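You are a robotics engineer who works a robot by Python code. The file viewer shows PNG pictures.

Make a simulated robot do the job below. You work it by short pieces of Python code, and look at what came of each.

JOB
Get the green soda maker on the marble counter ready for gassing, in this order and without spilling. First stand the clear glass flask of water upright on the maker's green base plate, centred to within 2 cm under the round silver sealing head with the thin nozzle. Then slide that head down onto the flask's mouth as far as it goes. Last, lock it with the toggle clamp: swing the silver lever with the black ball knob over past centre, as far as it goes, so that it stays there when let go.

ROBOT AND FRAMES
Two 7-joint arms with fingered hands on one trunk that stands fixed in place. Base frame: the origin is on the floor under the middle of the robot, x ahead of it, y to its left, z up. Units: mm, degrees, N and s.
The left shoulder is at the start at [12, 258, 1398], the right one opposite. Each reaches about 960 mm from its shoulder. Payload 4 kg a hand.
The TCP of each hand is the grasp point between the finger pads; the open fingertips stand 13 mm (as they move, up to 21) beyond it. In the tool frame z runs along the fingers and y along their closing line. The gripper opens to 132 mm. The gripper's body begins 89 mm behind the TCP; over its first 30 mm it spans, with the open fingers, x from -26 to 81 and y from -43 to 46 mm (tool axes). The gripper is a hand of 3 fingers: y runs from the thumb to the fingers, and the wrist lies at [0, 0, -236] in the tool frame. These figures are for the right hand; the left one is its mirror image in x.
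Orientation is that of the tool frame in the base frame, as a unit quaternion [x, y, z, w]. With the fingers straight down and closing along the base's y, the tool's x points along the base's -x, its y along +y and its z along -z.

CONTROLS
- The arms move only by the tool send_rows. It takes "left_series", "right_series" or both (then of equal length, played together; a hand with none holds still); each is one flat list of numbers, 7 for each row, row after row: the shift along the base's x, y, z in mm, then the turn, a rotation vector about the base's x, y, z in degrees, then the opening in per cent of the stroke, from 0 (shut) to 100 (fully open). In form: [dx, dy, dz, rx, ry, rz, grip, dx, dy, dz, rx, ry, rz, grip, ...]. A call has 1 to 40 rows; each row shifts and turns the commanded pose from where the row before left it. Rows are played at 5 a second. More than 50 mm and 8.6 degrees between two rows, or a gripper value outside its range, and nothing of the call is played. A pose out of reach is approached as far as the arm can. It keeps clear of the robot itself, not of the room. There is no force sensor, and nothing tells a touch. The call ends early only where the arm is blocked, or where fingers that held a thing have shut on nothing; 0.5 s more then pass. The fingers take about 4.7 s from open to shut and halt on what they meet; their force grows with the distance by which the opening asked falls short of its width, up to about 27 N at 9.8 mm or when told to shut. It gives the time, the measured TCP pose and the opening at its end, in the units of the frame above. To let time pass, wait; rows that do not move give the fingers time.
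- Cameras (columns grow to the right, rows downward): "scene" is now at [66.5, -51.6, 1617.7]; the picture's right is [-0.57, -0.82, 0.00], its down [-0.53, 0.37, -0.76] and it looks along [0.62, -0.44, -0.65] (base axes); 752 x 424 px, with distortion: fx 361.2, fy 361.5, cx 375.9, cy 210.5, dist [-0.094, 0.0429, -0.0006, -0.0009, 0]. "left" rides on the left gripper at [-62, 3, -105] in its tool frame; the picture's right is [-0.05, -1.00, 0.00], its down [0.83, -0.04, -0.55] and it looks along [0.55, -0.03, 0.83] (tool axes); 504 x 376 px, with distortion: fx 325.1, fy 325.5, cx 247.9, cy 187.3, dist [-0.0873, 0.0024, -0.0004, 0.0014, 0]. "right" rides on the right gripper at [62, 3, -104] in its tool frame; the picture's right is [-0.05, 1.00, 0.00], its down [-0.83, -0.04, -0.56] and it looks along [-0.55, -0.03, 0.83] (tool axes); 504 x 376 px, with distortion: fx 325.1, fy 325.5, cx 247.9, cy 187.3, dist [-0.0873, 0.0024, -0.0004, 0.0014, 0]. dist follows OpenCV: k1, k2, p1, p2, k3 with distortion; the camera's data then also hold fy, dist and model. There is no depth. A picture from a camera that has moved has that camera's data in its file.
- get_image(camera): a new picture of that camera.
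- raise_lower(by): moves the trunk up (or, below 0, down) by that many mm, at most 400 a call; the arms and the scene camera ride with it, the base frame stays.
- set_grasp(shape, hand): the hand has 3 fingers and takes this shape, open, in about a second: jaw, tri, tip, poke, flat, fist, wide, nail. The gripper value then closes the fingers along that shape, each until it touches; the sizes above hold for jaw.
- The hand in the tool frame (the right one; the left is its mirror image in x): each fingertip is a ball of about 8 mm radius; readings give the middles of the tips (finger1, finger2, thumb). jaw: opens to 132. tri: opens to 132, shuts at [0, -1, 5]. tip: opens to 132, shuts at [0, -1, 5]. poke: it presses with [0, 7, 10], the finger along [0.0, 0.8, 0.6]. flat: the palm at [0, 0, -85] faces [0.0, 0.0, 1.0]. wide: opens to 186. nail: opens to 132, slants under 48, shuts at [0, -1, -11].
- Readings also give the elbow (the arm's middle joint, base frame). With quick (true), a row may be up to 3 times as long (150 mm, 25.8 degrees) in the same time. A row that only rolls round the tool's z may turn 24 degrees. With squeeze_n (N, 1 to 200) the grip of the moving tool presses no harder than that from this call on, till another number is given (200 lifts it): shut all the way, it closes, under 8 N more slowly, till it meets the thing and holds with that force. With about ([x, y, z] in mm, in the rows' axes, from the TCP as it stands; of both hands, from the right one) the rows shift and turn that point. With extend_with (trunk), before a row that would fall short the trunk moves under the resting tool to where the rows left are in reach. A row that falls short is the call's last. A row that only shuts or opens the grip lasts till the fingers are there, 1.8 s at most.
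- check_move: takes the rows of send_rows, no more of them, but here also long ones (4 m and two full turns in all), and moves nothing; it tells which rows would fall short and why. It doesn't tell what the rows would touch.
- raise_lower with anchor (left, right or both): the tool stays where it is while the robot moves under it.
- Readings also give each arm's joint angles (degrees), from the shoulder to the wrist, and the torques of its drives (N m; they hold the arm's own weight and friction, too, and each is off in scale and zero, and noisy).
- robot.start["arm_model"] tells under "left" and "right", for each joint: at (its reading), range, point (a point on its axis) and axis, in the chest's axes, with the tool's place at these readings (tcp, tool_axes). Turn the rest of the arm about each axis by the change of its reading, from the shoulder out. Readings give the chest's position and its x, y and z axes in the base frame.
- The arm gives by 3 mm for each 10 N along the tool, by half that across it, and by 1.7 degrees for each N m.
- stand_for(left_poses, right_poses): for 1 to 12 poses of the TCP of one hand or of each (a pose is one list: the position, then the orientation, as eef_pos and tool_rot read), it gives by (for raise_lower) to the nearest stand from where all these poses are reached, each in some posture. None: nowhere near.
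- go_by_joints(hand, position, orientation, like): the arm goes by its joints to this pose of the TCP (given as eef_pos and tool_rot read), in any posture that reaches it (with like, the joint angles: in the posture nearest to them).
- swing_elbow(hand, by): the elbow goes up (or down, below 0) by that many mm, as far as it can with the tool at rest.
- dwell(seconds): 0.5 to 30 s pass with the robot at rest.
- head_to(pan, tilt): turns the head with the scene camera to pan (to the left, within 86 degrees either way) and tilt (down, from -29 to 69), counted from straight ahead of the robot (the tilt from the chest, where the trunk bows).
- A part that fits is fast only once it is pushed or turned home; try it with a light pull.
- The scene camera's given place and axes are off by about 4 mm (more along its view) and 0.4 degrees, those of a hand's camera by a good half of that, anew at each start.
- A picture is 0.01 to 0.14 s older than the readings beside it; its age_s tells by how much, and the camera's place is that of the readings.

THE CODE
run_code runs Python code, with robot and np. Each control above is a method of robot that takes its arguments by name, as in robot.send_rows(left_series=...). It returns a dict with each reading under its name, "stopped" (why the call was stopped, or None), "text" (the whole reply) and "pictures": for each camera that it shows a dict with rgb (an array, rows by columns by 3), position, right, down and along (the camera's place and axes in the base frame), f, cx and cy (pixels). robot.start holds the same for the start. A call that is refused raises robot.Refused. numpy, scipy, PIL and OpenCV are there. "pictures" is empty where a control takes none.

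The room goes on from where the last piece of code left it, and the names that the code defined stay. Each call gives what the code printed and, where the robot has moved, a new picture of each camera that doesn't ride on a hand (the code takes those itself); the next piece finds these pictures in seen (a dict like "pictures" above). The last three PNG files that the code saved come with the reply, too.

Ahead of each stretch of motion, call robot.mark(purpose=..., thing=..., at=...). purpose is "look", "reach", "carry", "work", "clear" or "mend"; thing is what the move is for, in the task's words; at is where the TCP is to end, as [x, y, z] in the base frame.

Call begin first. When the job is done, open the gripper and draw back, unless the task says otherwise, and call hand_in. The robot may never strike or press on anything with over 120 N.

Request:
begin()

```text
The code runs in /workdir/runs/start0.
clock: 0.0
left_eef_pos: [414.1, -38.1, 1393.2]
left_tool_rot: [-0.001, 1.0, -0.001, 0.0]
left_finger_gap: 131.7
left_shape: jaw
left_fingertips: [[-12.0, 74.0, 4.9], [12.2, 74.1, 4.4], [0.3, -74.9, 4.1]]
left_joint angles: [110.8, 14.2, -81.7, 80.8, -71.8, 105.7, -19.4]
left_joint torques: [19.01, 1.64, 9.96, -2.57, 0.8, -0.05, -0.09]
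left_elbow: [325.3, 311.9, 1521.7]
right_eef_pos: [303.7, -385.7, 1408.7]
right_tool_rot: [0.0, 1.0, 0.001, -0.001]
right_finger_gap: 131.5
right_shape: jaw
right_fingertips: [[12.0, 74.2, 4.7], [-11.1, 73.4, 5.4], [0.3, -74.8, 4.2]]
right_joint angles: [24.0, 130.6, -6.4, 114.9, -47.5, 92.4, 104.7]
right_joint torques: [4.93, 15.89, 5.37, -7.32, 0.86, -0.06, 0.05]
right_elbow: [-47.4, -516.9, 1612.2]
trunk travel left (down, up): [-422.0, 40.0]
chest position: [-26.2, -1.5, 1396.8]
chest axes: [[1.0, 0.0004, -0.0069], [-0.0004, 1.0, 0.0016], [0.0069, -0.0016, 1.0]]
head pan, tilt: [-34.8, 40.0]
at 0 s; pictures: scene
```

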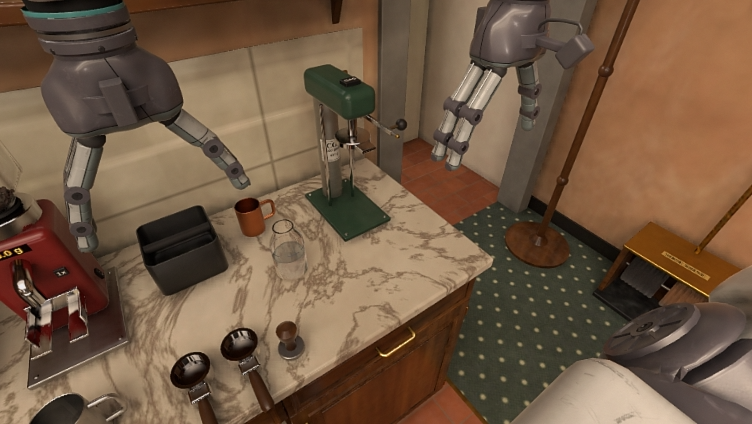

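```python
import json
from PIL import Image
print(robot.start.keys())
print(robot.start['text'])
print(robot.start['arm_model'])
P={}
for c in ['scene','left','right']:
    r=robot.get_image(camera=c)
    p=r['pictures'][c]; P[c]=p
    print(c,{k:v for k,v in p.items() if k!='rgb'})
    im=Image.fromarray(p['rgb'])
    im.resize((im.width*2,im.height*2),Image.LANCZOS).save(c+'0.png')
```

```text
dict_keys(['stopped', 'text', 'clock', 'left_eef_pos', 'left_tool_rot', 'left_finger_gap', 'left_shape', 'left_fingertips', 'left_joint angles', 'left_joint torques', 'left_elbow', 'right_eef_pos', 'right_tool_rot', 'right_finger_gap', 'right_shape', 'right_fingertips', 'right_joint angles', 'right_joint torques', 'right_elbow', 'trunk travel left (down, up)', 'chest position', 'chest axes', 'head pan, tilt', 'pictures', 'arm_model'])
clock: 0.0
left_eef_pos: [414.1, -38.1, 1393.2]
left_tool_rot: [-0.001, 1.0, -0.001, 0.0]
left_finger_gap: 131.7
left_shape: jaw
left_fingertips: [[-12.0, 74.0, 4.9], [12.2, 74.1, 4.4], [0.3, -74.9, 4.1]]
left_joint angles: [110.8, 14.2, -81.7, 80.8, -71.8, 105.7, -19.4]
left_joint torques: [19.01, 1.64, 9.96, -2.57, 0.8, -0.05, -0.09]
left_elbow: [325.3, 311.9, 1521.7]
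right_eef_pos: [303.7, -385.7, 1408.7]
right_tool_rot: [0.0, 1.0, 0.001, -0.001]
right_finger_gap: 131.5
right_shape: jaw
right_fingertips: [[12.0, 74.2, 4.7], [-11.1, 73.4, 5.4], [0.3, -74.8, 4.2]]
right_joint angles: [24.0, 130.6, -6.4, 114.9, -47.5, 92.4, 104.7]
right_joint torques: [4.93, 15.89, 5.37, -7.32, 0.86, -0.06, 0.05]
right_elbow: [-47.4, -516.9, 1612.2]
trunk travel left (down, up): [-422.0, 40.0]
chest position: [-26.2, -1.5, 1396.8]
chest axes: [[1.0, 0.0004, -0.0069], [-0.0004, 1.0, 0.0016], [0.0069, -0.0016, 1.0]]
head pan, tilt: [-34.8, 40.0]
{'left': {'at': [110.85, 14.23, -81.72, 80.77, -71.81, 105.71, -19.37], 'range': [[-66.0, 170.0], [-23.0, 147.0], [-147.0, 147.0], [2.0, 144.0], [-164.0, 164.0], [-115.0, 115.0], [-172.0, 172.0]], 'point': [[37.3, 186.9, 0.6], [37.3, 260.4, 0.5], [129.6, 285.5, 35.7], [350.3, 313.9, 125.1], [415.5, 218.3, 167.6], [434.8, -33.1, 237.0], [435.2, -33.2, 182.0]], 'axis': [[0.0, -1.0, 0.0016], [-0.3577, 0.0015, 0.9338], [-0.9052, -0.2463, -0.3463], [0.387, -0.1411, -0.9112], [-0.3185, 0.907, -0.2757], [0.9429, 0.333, 0.0062], [-0.0076, 0.0027, 1.0]], 'slides': [False, False, False, False, False, False, False], 'tcp': [436.5, -33.7, 0.7], 'tool_axes': [[-1.0, -0.0014, -0.0076], [-0.0014, 1.0, -0.0027], [0.0076, -0.0027, -1.0]]}, 'right': {'at': [24.04, 130.58, -6.39, 114.94, -47.46, 92.36, 104.74], 'range': [[-66.0, 170.0], [-23.0, 147.0], [-147.0, 147.0], [2.0, 144.0], [-164.0, 164.0], [-115.0, 115.0], [-172.0, 172.0]], 'point': [[37.3, -182.4, 1.2], [37.3, -255.9, 1.3], [10.2, -333.2, 61.9], [-23.4, -515.8, 213.7], [96.6, -508.1, 240.8], [324.6, -380.6, 252.7], [325.0, -380.8, 197.7]], 'axis': [[0.0, -1.0, 0.0016], [-0.9125, -0.0006, -0.4092], [-0.2662, -0.7585, 0.5948], [-0.2072, 0.6477, 0.7332], [0.9659, 0.2546, 0.0481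], [-0.2547, 0.967, -0.0041], [0.0077, -0.0022, -1.0]], 'slides': [False, False, False, False, False, False, False], 'tcp': [326.4, -381.2, 16.4], 'tool_axes': [[-1.0, -0.0004, -0.0077], [-0.0003, 1.0, -0.0022], [0.0077, -0.0022, -1.0]]}}
scene {'position': array([  66.5,  -51.6, 1617.7]), 'right': array([-0.5708, -0.8211,  0.0026]), 'down': array([-0.5335,  0.3684, -0.7613]), 'along': array([ 0.6242, -0.4359, -0.6484]), 'f': 361.2, 'cx': 375.9, 'cy': 210.5, 'fy': 361.5, 'dist': array([-0.094 ,  0.0429, -0.0006, -0.0009,  0.    ]), 'model': 'radial', 'age_s': 0.033}
left {'position': array([ 475.8,  -34.7, 1497.2]), 'right': array([ 0.0532, -0.9986, -0.0015]), 'down': array([-0.8297, -0.045 ,  0.5563]), 'along': array([-0.5556, -0.0283, -0.831 ]), 'f': 325.1, 'cx': 247.9, 'cy': 187.3, 'fy': 325.5, 'dist': array([-0.0873,  0.0024, -0.0004,  0.0014,  0.    ]), 'model': 'radial', 'age_s': 0.02}
right {'position': array([ 243.6, -382.9, 1512.5]), 'right': array([5.220e-02, 9.986e-01, 1.000e-04]), 'down': array([ 0.8316, -0.0435,  0.5537]), 'along': array([ 0.5529, -0.0288, -0.8327]), 'f': 325.1, 'cx': 247.9, 'cy': 187.3, 'fy': 325.5, 'dist': array([-0.0873,  0.0024, -0.0004,  0.0014,  0.    ]), 'model': 'radial', 'age_s': 0.046}
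at 0 s; pictures: scene0.png, left0.png, right0.png
```

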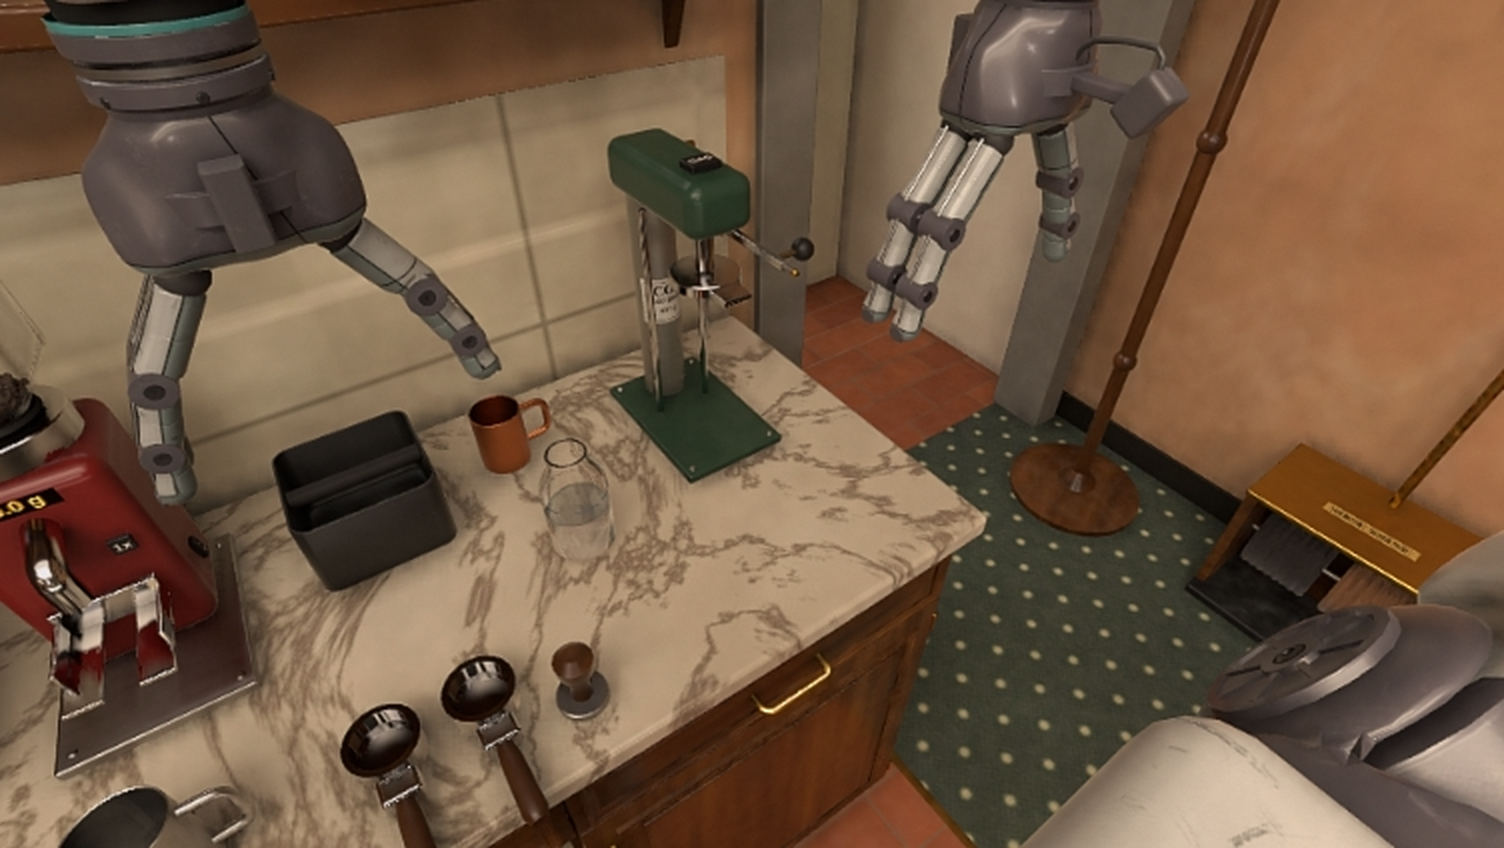

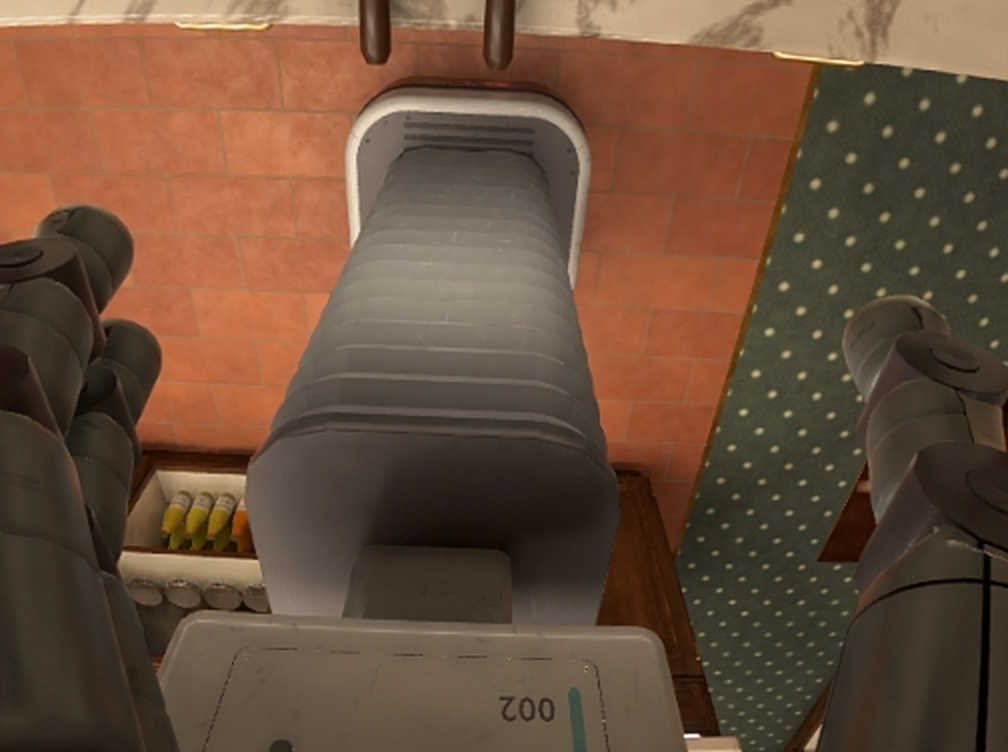

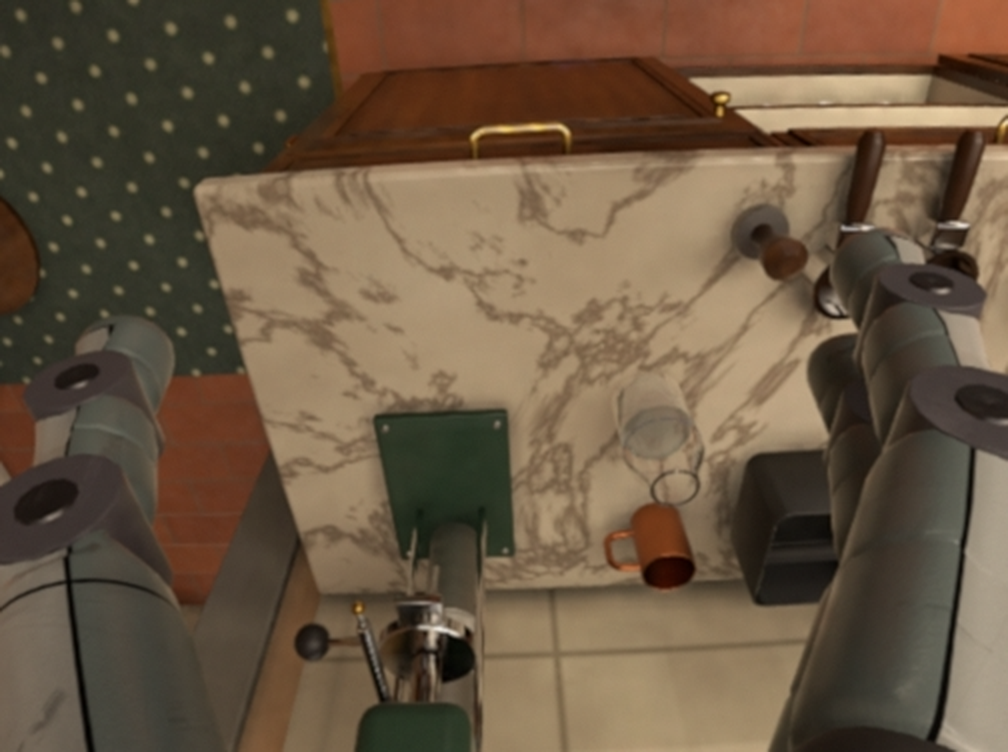

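```python
import cv2
from PIL import ImageDraw
def crop(p,box,s,name,grid=10,marks=()):
    im=Image.fromarray(p['rgb']).crop(box); im=im.resize((im.width*s,im.height*s),Image.BICUBIC)
    d=ImageDraw.Draw(im)
    if grid:
        for x in range((box[0]//grid+1)*grid,box[2],grid):
            X=(x-box[0]+.5)*s; d.line([(X,0),(X,6)],fill='yellow'); d.text((X-8,8),str(x),fill='yellow')
        for y in range((box[1]//grid+1)*grid,box[3],grid):
            Y=(y-box[1]+.5)*s; d.line([(0,Y),(6,Y)],fill='yellow'); d.text((8,Y-5),str(y),fill='yellow')
    for m in marks:
        X=(m[0]-box[0]+.5)*s;Y=(m[1]-box[1]+.5)*s
        d.ellipse([X-1.5,Y-1.5,X+1.5,Y+1.5],fill='cyan')
    im.save(name)
def KD(p): return np.array([[p['f'],0,p['cx']],[0,p.get('fy',p['f']),p['cy']],[0,0,1.]]),np.array(p['dist'],float)
def ray(p,uv):
    K,D=KD(p)
    n=cv2.undistortPointsIter(np.array([[uv]],float),K,D,None,None,(3,100,1e-9))[0,0]
    d=p['right']*n[0]+p['down']*n[1]+p['along']; return np.array(p['position'],float),d/np.linalg.norm(d)
def proj(p,X):
    X=np.atleast_2d(np.array(X,float))-p['position']; K,D=KD(p)
    c=X@np.array([p['right'],p['down'],p['along']]).T
    return cv2.projectPoints(c,np.zeros(3),np.zeros(3),K,D)[0][:,0]
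def tri(*obs):
    A=np.zeros((3,3));b=np.zeros(3);R=[ray(p,uv) for p,uv in obs]
    for o,d in R:
        M=np.eye(3)-np.outer(d,d);A+=M;b+=M@o
    X=np.linalg.solve(A,b)
    return X.round(1),[round(float(np.linalg.norm(np.cross(X-o,d))),1) for o,d in R]
def onz(p,uv,z):
    o,d=ray(p,uv);return (o+d*(z-o[2])/d[2]).round(1)
crop(P['scene'],(290,55,420,185),8,'a.png')
crop(P['scene'],(255,165,405,295),7,'b.png')
crop(P['right'],(135,190,285,376),6,'c.png')
```

```text
at 0 s; pictures: a.png, b.png, c.png
```

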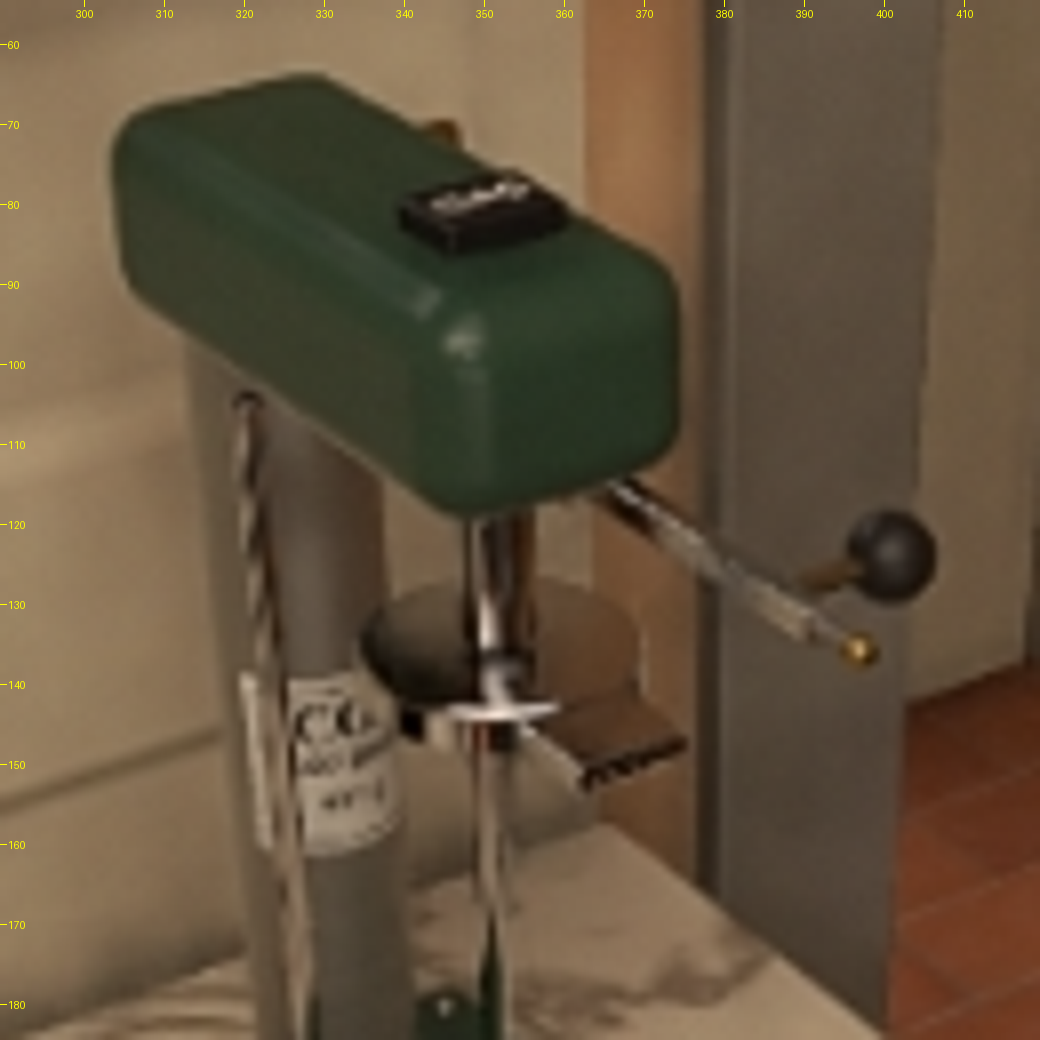

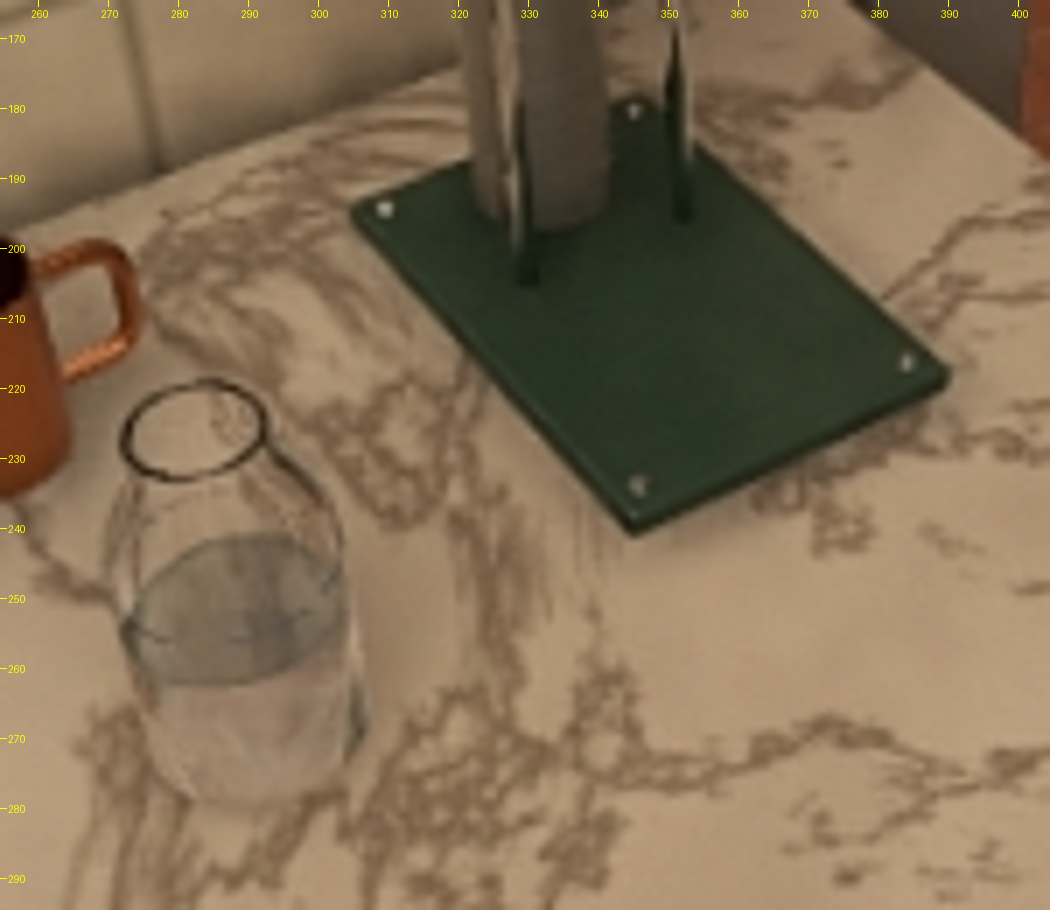

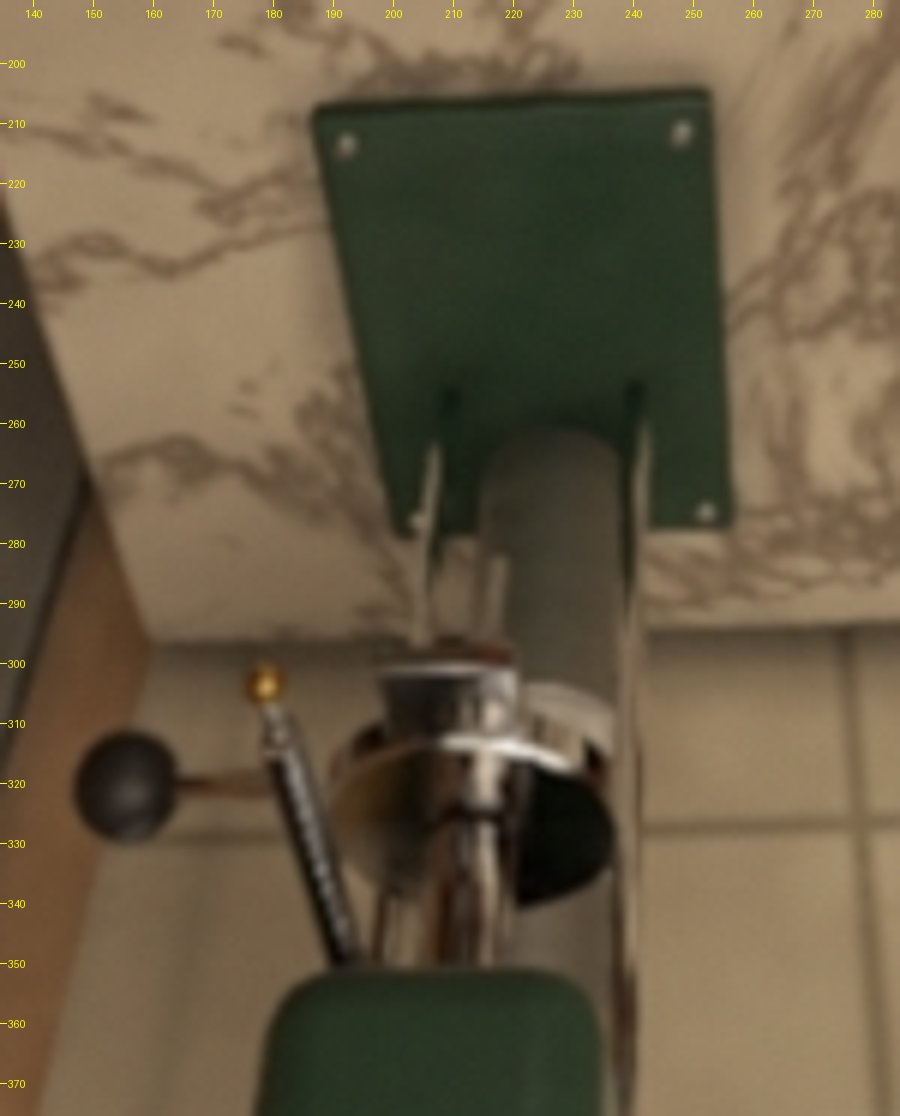

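```python
S,Rr=P['scene'],P['right']
pts={'screwFL':((345.6,233.8),(248,211.3)),'screwFR':((384,216),(192.2,213.3)),'screwBL':((309.5,194.2),(252.2,274.6)),'screwBR':((345,180.2),(204.2,276.2)),
'ball':((400.8,124),(155.5,320.5)),'brass':((396.8,135.5),(178.6,303.3)),'rodL':((329.7,204.5),(240.2,254)),'rodR':((352,195.7),(209.5,255)),
'tabL':((362.2,151.5),(220.5,301)),'tabR':((375,146.8),(198,301.5)),'headc':((352.3,135),(213,327)),
'mouth':((282.2,225.7),(337.6,243)),'water':((288.3,251.5),(328.5,215.5)),'nozzle':((352.5,167.5),(217.5,282.5)),'corner':((493,259),(97,93))}
for k,(a,b) in pts.items(): print(k,tri((S,a),(Rr,b)))
crop(P['right'],(290,170,370,300),8,'c.png')
crop(P['scene'],(330,105,410,180),13,'a.png',grid=5)
crop(P['right'],(140,275,250,365),10,'b.png',grid=5)
```

```text
screwFL (array([ 725.3, -407.3,  894.4]), [1.8, 1.8])
screwFR (array([ 723.9, -542.3,  895.6]), [2.1, 2.1])
screwBL (array([ 955.2, -407.6,  890.4]), [2.0, 2.0])
screwBR (array([ 956.8, -544.5,  889.6]), [2.3, 2.3])
ball (array([ 673.6, -546.9, 1221.4]), [0.2, 0.2])
brass (array([ 631.3, -502.8, 1222.8]), [0.8, 0.8])
rodL (array([ 870.4, -435.9,  891.4]), [1.6, 1.6])
rodR (array([ 871. , -518.9,  889.9]), [1.1, 1.1])
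tabL (array([ 700.7, -453.4, 1165.7]), [1.0, 1.0])
tabR (array([ 702.8, -492.3, 1164.4]), [0.7, 0.7])
headc (array([ 779.6, -475.4, 1165.9]), [0.8, 0.8])
mouth (array([ 703.3, -226.9, 1037.9]), [1.3, 1.3])
water (array([ 703.1, -227.3,  949.4]), [1.0, 1.0])
nozzle (array([ 781.9, -474.3, 1062.8]), [3.4, 3.4])
corner (array([ 421.6, -693.5,  883. ]), [1.5, 1.5])
at 0 s; pictures: c.png, a.png, b.png
```

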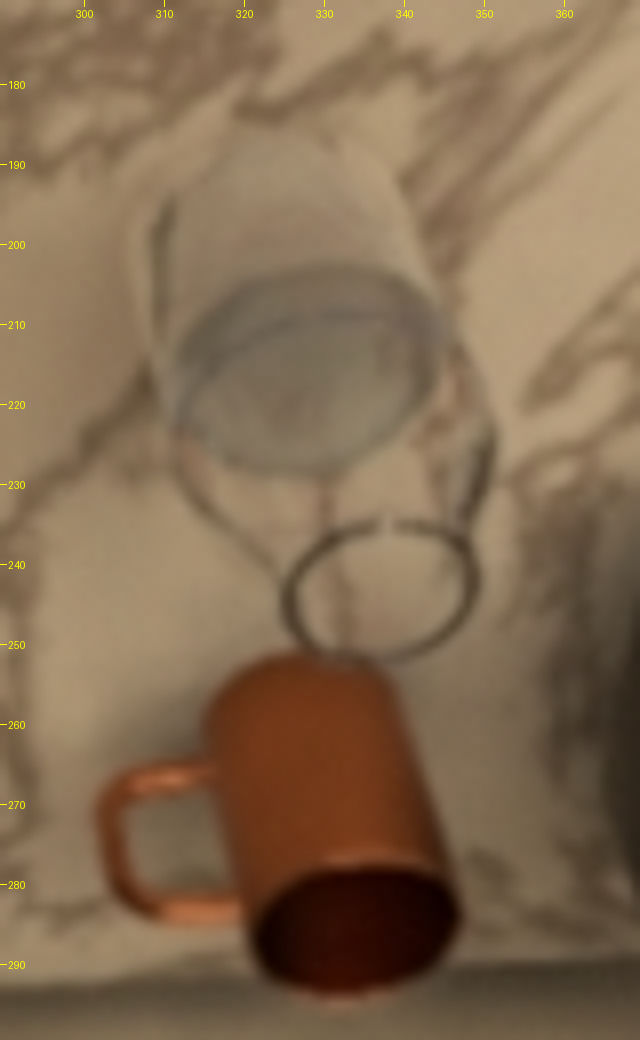

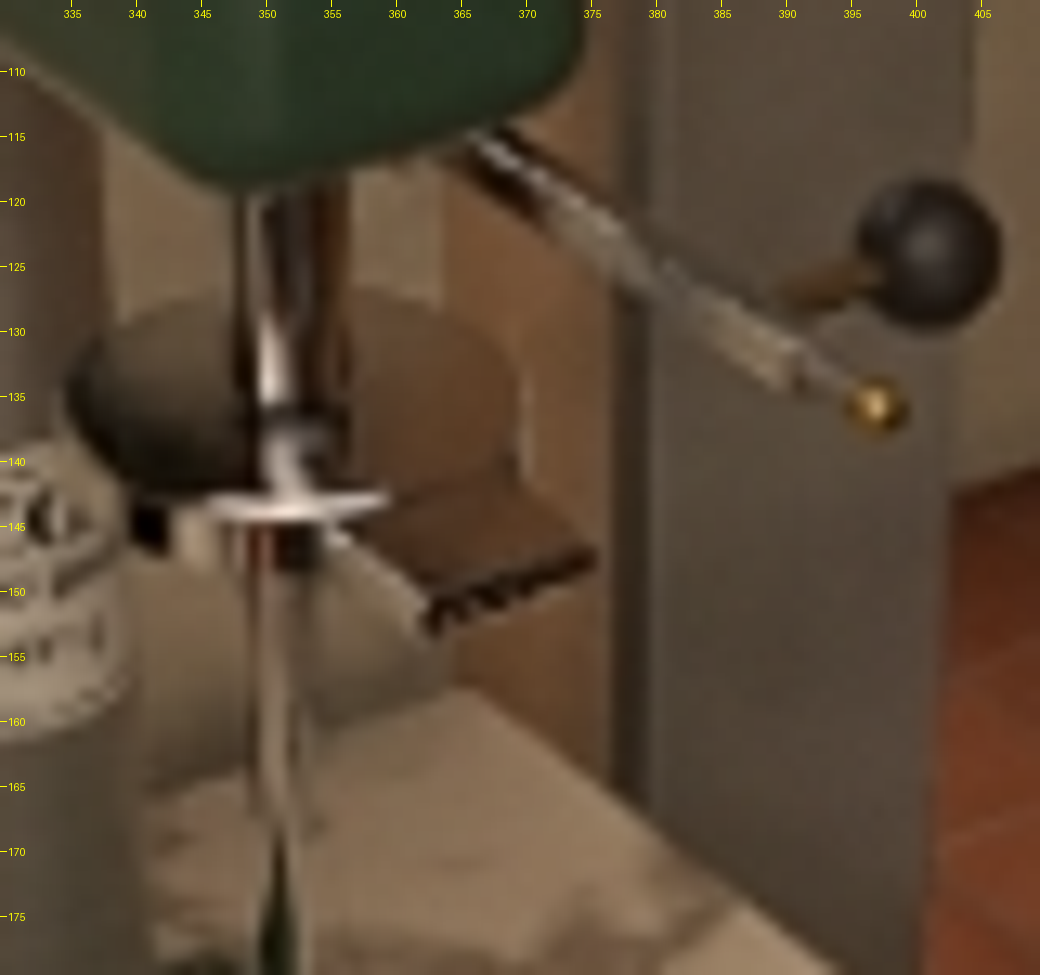

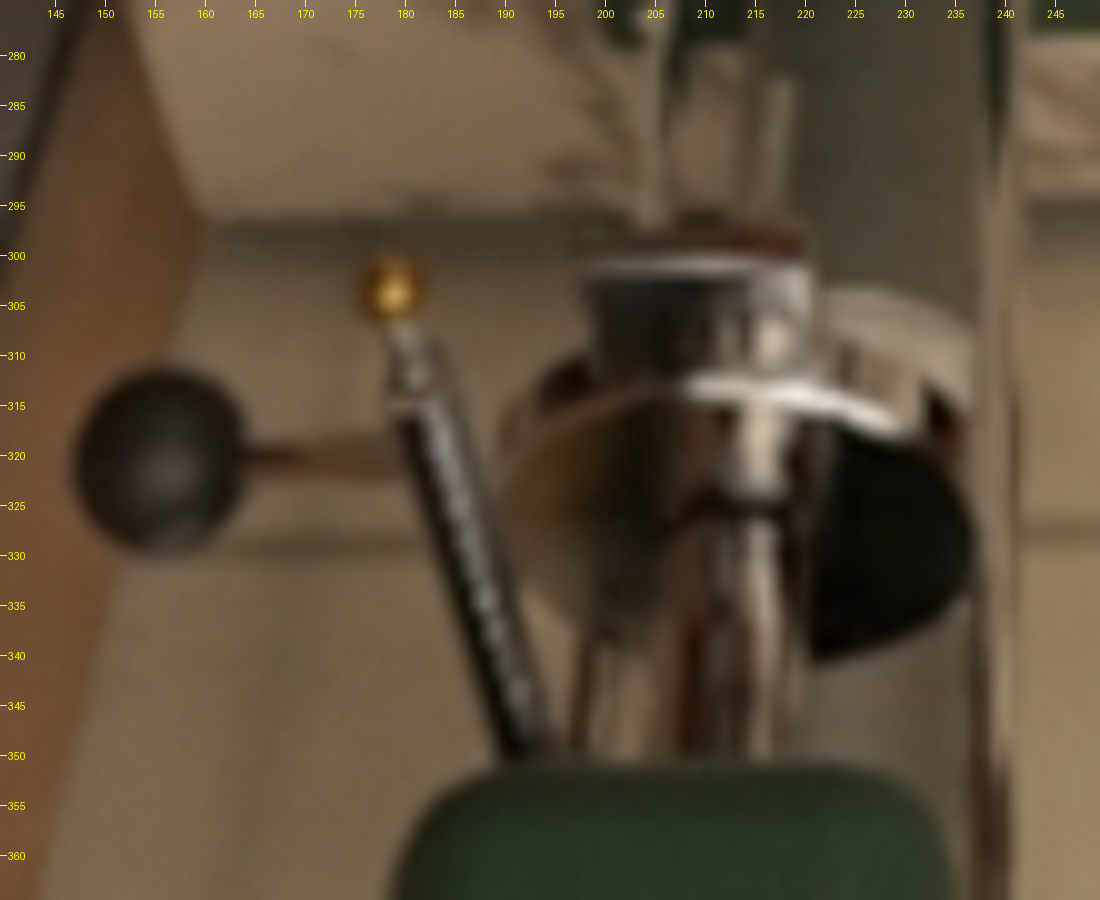

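```python
def ony(p,uv,y):
    o,d=ray(p,uv);return (o+d*(y-o[1])/d[1]).round(1)
def onx(p,uv,x):
    o,d=ray(p,uv);return (o+d*(x-o[0])/d[0]).round(1)
for y in (-503,-508):
    print('lever',y,ony(S,(366,115.5),y),ony(S,(391,133),y),ony(Rr,(192,350),y),ony(Rr,(181,311),y))
for y in (-503,-520,-530,-547): print('brown',ony(S,(344.5,71),y))
# plane intersection for lever
def lineplane(p,a,b):
    o,d1=ray(p,a);o,d2=ray(p,b);n=np.cross(d1,d2);return n/np.linalg.norm(n)
d=np.cross(lineplane(S,(366,115.5),(396.8,135.7)),lineplane(Rr,(192,350),(178.8,303.5)));print(d/np.linalg.norm(d))
print('housing front bottom', ony(S,(360,116),-475),ony(Rr,(207,351),-475))
print('housing',tri((S,(360,116)),(Rr,(207,351))))
print('left side', [ony(S,uv,-437) for uv in [(305,90),(343,116),(304,73),(346,96)]])
print('gas button',ony(S,(350,79),-475))
print('mug',tri((S,(247.5,204.5)),(Rr,(333.5,285.5))), 'tamper',tri((S,(286.5,330)),(Rr,(392,129))))
print('box',onz(S,(227,268),880),onz(S,(166,295),880),onz(S,(200,206),990))
def circ(c,r,n=40): 
    t=np.linspace(0,2*np.pi,n,endpoint=False);return np.c_[c[0]+r*np.cos(t),c[1]+r*np.sin(t),np.full(n,c[2])]
F=np.vstack([circ((703,-227,1038),22),circ((703,-227,949),36),circ((703,-227,882),38),circ((703,-227,990),38)])
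crop(S,(255,205,325,295),10,'a.png',marks=proj(S,F))
crop(Rr,(290,170,370,270),10,'b.png',marks=proj(Rr,F))
H=np.vstack([circ((780,-475,1166),45),circ((780,-475,1150),45),[[780,-475,z] for z in range(1060,1150,10)]])
crop(S,(330,105,410,180),13,'c.png',grid=5,marks=proj(S,H))
```

```text
lever -503 [ 756.8 -503.  1222.4] [ 653.7 -503.  1219.9] [ 755.1 -503.  1223.6] [ 650.2 -503.  1221.3]
lever -508 [ 764.4 -508.  1218. ] [ 660.2 -508.  1215.5] [ 776.4 -508.  1211.5] [ 667.2 -508.  1209.2]
brown [ 851.6 -503.  1305.7]
brown [ 881.1 -520.  1293.9]
brown [ 898.5 -530.  1287. ]
brown [ 928.1 -547.  1275.3]
[ 0.99981997 -0.01274394 -0.01405797]
housing front bottom [ 740.  -475.  1235.4] [ 741.1 -475.  1233.5]
housing (array([ 739.1, -474.6, 1235.3]), [0.5, 0.5])
left side [array([ 957.1, -437. , 1237.3]), array([ 754.5, -437. , 1240.1]), array([ 950.3, -437. , 1286. ]), array([ 735.7, -437. , 1295.7])]
gas button [ 779.2 -475.  1313. ]
mug (array([ 912.6, -200.3,  973.6]), [1.1, 1.1]) tamper (array([ 494.6, -128.6,  960.1]), [0.3, 0.3])
box [808.3 -82.3 880. ] [807.4  76.8 880. ] [963.  -83.8 990. ]
at 0 s; pictures: a.png, b.png, c.png
```

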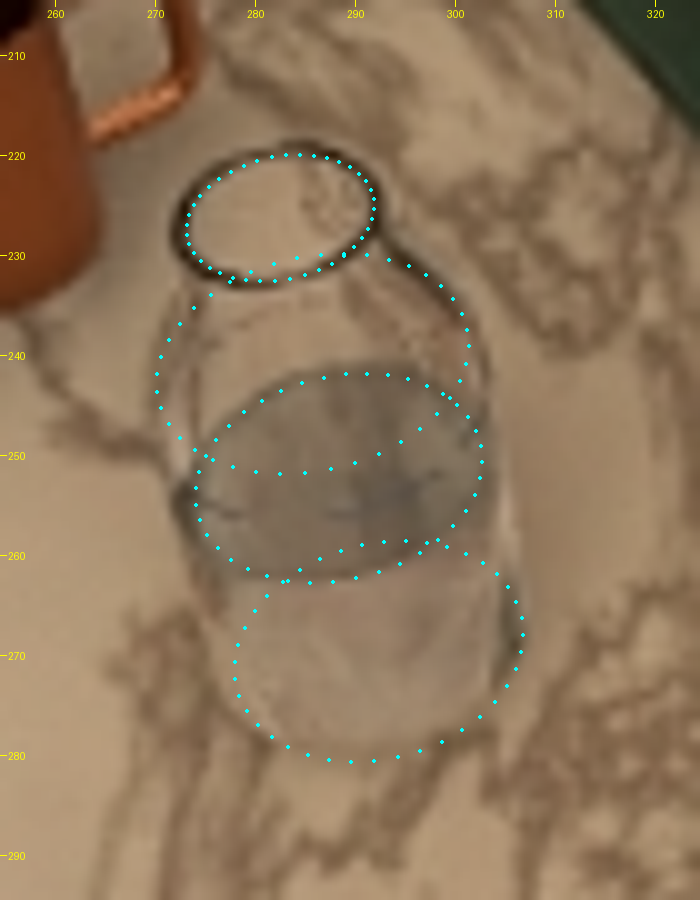

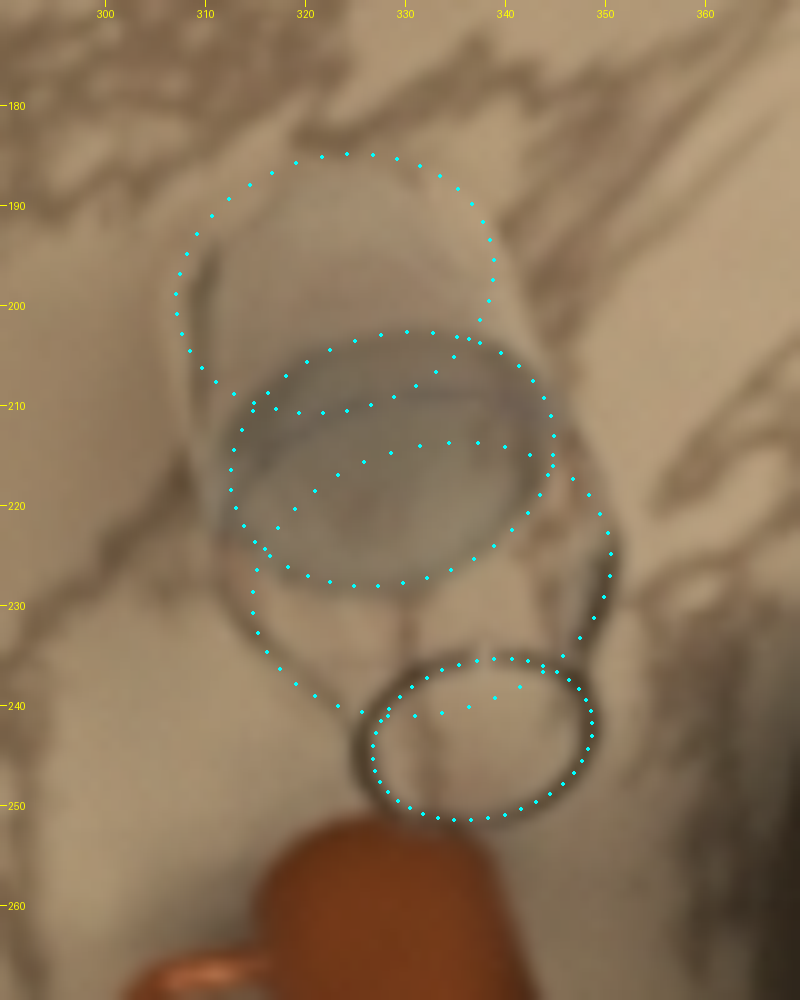

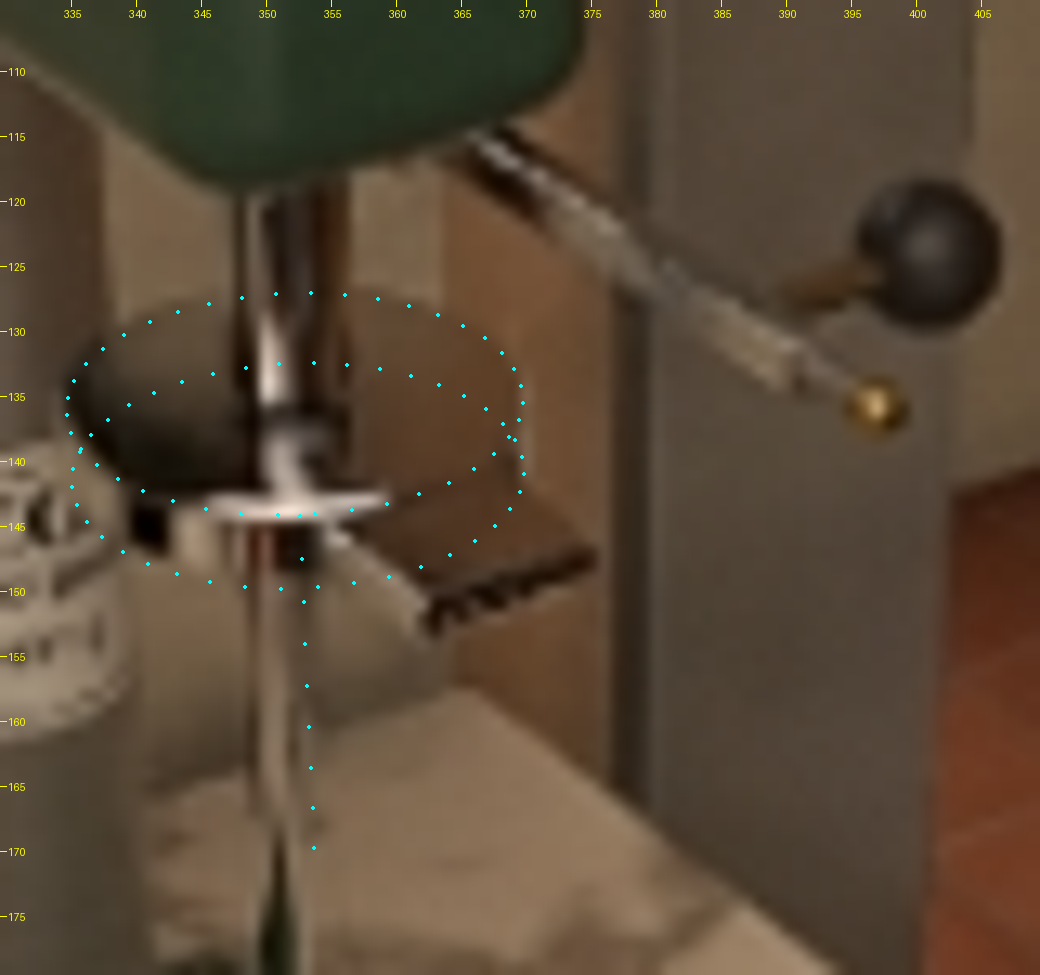

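```python
from scipy.spatial.transform import Rotation as Ro, Slerp
R0=Ro.from_matrix(np.array([[0,0,1],[0,-1,0],[1,0,0]]).T)  # tool x up, z ahead
def ori(yaw,pitch,roll=0): return Ro.from_euler('ZYX',[yaw,pitch,roll],degrees=True)*R0
def pose(p,R): return [float(v) for v in list(p)+list(R.as_quat())]
poses=[pose((600,-227,995),ori(0,20)),pose((715,-227,955),ori(0,20)),pose((790,-480,965),ori(-22,20)),
 pose((715,-468,1195),ori(-35,20)),pose((715,-468,1080),ori(-35,20)),
 pose((674,-547,1221),ori(0,70,90)),pose((705,-547,1147),ori(0,40,90)),pose((805,-547,1119),ori(0,0,90))]
print(robot.stand_for(right_poses=poses)['text'])
for p in poses: print(robot.stand_for(right_poses=[p])['text'])
AM=robot.start['arm_model']['right']
def fk(q):
    R=np.eye(3);t=np.zeros(3);pts=[]
    for i in range(7):
        a=np.array(AM['axis'][i]);p=np.array(AM['point'][i]);pts.append(R@p+t)
        Ri=Ro.from_rotvec(a/np.linalg.norm(a)*np.radians(q[i]-AM['at'][i])).as_matrix()
        t=t+R@(p-Ri@p);R=R@Ri
    return R@np.array(AM['tcp'])+t,R@np.array(AM['tool_axes']).T,pts
from scipy.optimize import least_squares
rg=np.array(AM['range'])
def ik(p,R,q0,chest,w=0.02):
    def f(q):
        t,M,_=fk(q);return np.r_[t+chest-p,300*Ro.from_matrix(M@R.as_matrix().T).as_rotvec(),w*(q-q0)]
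    s=least_squares(f,np.clip(q0,rg[:,0]+1,rg[:,1]-1),bounds=(rg[:,0],rg[:,1]));return s.x,np.linalg.norm(s.fun[:6])
for dz in (0,-100,-200,-280):
    ch=np.array([-26.2,-1.5,1396.8+dz]);q=np.array([30,40,0,70,0,0,-40.]);print(dz)
    for p in poses:
        q,e=ik(np.array(p[:3]),Ro.from_quat(p[3:]),q,ch);print('  ',q.round(),round(e,1),(fk(q)[2][3]+ch).round())
```

```text
by: -200.0
by: 0.0
by: -100.0
by: -200.0
by: 0.0
by: 0.0
by: 0.0
by: -100.0
by: -300.0
0
   [ -6. -23.   3. 104.  -7. -27.  73.] 0.0 [  13. -127. 1083.]
   [ 16. -20.  11.  75.  -8. -18.  74.] 0.0 [ 129. -145. 1098.]
   [ 51. -10.  57.  39. -22.  -4.  64.] 0.0 [ 284. -224. 1196.]
   [ 39. -23.  31.  84. -50. -39. 102.] 0.0 [ 235. -140. 1169.]
   [ 34. -22.  36.  73. -59. -25. 116.] 0.0 [ 212. -148. 1145.]
   [ 81.  -2.  58.  51. -49. -93. 140.] 0.0 [ 350. -274. 1359.]
   [ 70. -11.  69.  73. -23. -72. 120.] 0.0 [ 333. -222. 1291.]
   [ 66.   1.  85.  50.  30. -53.  76.] 0.0 [ 323. -293. 1264.]
-100
   [ -3. -23.  -2. 115. -13. -41.  78.] 0.0 [  26. -124.  984.]
   [ 15. -20.   5.  88. -13. -32.  82.] 0.0 [ 126. -145.  997.]
   [ 39.  -7.  27.  58. -31. -22. 100.] 0.0 [ 246. -230. 1053.]
   [ 45. -19.  24.  88. -47. -53. 100.] 0.0 [ 263. -158. 1090.]
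   [ 36. -20.  27.  83. -49. -40. 107.] 0.0 [ 225. -156. 1052.]
   [  87.    3.   46.   46.  -41. -101.  145.] 0.0 [ 350. -299. 1300.]
   [ 72.  -9.  57.  76. -23. -82. 129.] 0.0 [ 339. -231. 1208.]
   [ 67.  -5.  72.  64.  25. -54.  95.] 0.0 [ 329. -255. 1175.]
-200
   [  4. -23.  -5. 123. -17. -57.  80.] 0.0 [  66. -123.  890.]
   [ 19. -19.   1.  98. -15. -46.  85.] 0.0 [ 147. -148.  905.]
   [ 39.  -3.  17.  70. -24. -38. 101.] 0.0 [ 250. -247.  955.]
   [ 52. -10.  14.  87. -41. -67. 102.] 0.0 [ 296. -208. 1016.]
   [ 40. -11.  15.  88. -42. -56. 108.] 0.0 [ 248. -200.  960.]
   [  97.   11.   31.   33.  -28. -107.  153.] 0.0 [ 336. -338. 1264.]
   [ 74.  -3.  44.  74. -18. -91. 139.] 0.0 [ 345. -263. 1126.]
   [ 66.  -5.  57.  71.  20. -55. 113.] 0.0 [ 331. -252. 1079.]
-280
   [ 14. -23.  -6. 125. -19. -69.  81.] 0.0 [ 117. -122.  824.]
   [ 25. -19.  -0. 102. -16. -57.  86.] 0.0 [ 178. -148.  842.]
   [ 44.  -2.  14.  75. -21. -48.  99.] 0.0 [ 268. -256.  894.]
   [ 61.  -5.   9.  83. -38. -75. 103.] 0.0 [ 323. -233.  983.]
   [ 47.  -7.  11.  89. -38. -66. 106.] 0.0 [ 279. -223.  910.]
   [ 115.   28.  -66.   19.   66. -102.  170.] 1.4 [ 291. -390. 1261.]
   [ 65.  28.   3.  77.  26. -95. 172.] 0.0 [ 297. -417. 1021.]
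   [ 51.  18.  13.  75.  34. -43. 155.] 0.0 [ 279. -372.  941.]
at 0 s; pictures: scene
```

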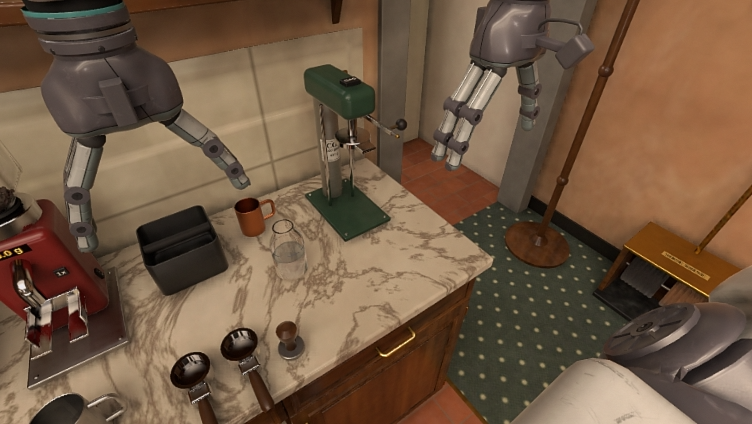

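```python
robot.mark(purpose='reach',thing='clear glass flask of water',at=[304,-386,1209])
st=robot.raise_lower(by=-200);print(st['text'])
def pic(c): return robot.get_image(camera=c)['pictures'][c]
S1=pic('scene');R1=pic('right')
crop(R1,(0,0,504,376),2,'b.png',grid=50)
u=proj(S1,[(780,-475,1166)])[0].astype(int);print(u)
crop(S1,(u[0]-60,u[1]-70,u[0]+70,u[1]+60),8,'a.png')
u=proj(S1,[(740,-350,940)])[0].astype(int);print(u)
crop(S1,(u[0]-85,u[1]-60,u[0]+85,u[1]+60),7,'c.png')
```

```text
clock: 3.1
left_eef_pos: [411.9, -38.2, 1193.8]
left_tool_rot: [-0.001, 1.0, 0.0, 0.0]
left_finger_gap: 131.7
left_shape: jaw
left_fingertips: [[-12.0, 74.0, 4.9], [12.2, 74.1, 4.4], [0.3, -74.9, 4.1]]
left_joint angles: [113.6, 13.2, -71.3, 87.8, -75.2, 112.0, -10.0]
left_joint torques: [17.74, 1.88, 9.45, -2.11, 0.68, -0.15, -0.12]
left_elbow: [382.7, 305.4, 1285.6]
right_eef_pos: [301.4, -384.2, 1209.8]
right_tool_rot: [0.0, 1.0, 0.001, 0.0]
right_finger_gap: 131.5
right_shape: jaw
right_fingertips: [[12.0, 74.2, 4.7], [-11.1, 73.4, 5.4], [0.3, -74.8, 4.2]]
right_joint angles: [44.3, 135.5, -14.2, 120.5, -44.2, 94.1, 101.9]
right_joint torques: [1.27, 12.48, 4.57, -7.92, 0.78, -0.13, 0.0]
right_elbow: [-54.3, -500.1, 1397.8]
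trunk travel left (down, up): [-222.0, 240.0]
chest position: [22.7, -3.0, 1193.6]
chest axes: [[0.9887, 0.0002, -0.15], [0.0, 1.0, 0.0015], [0.15, -0.0014, 0.9887]]
head pan, tilt: [-34.8, 40.0]
[360   4]
[316 127]
at 3 s; pictures: scene, b.png, a.png, c.png
```

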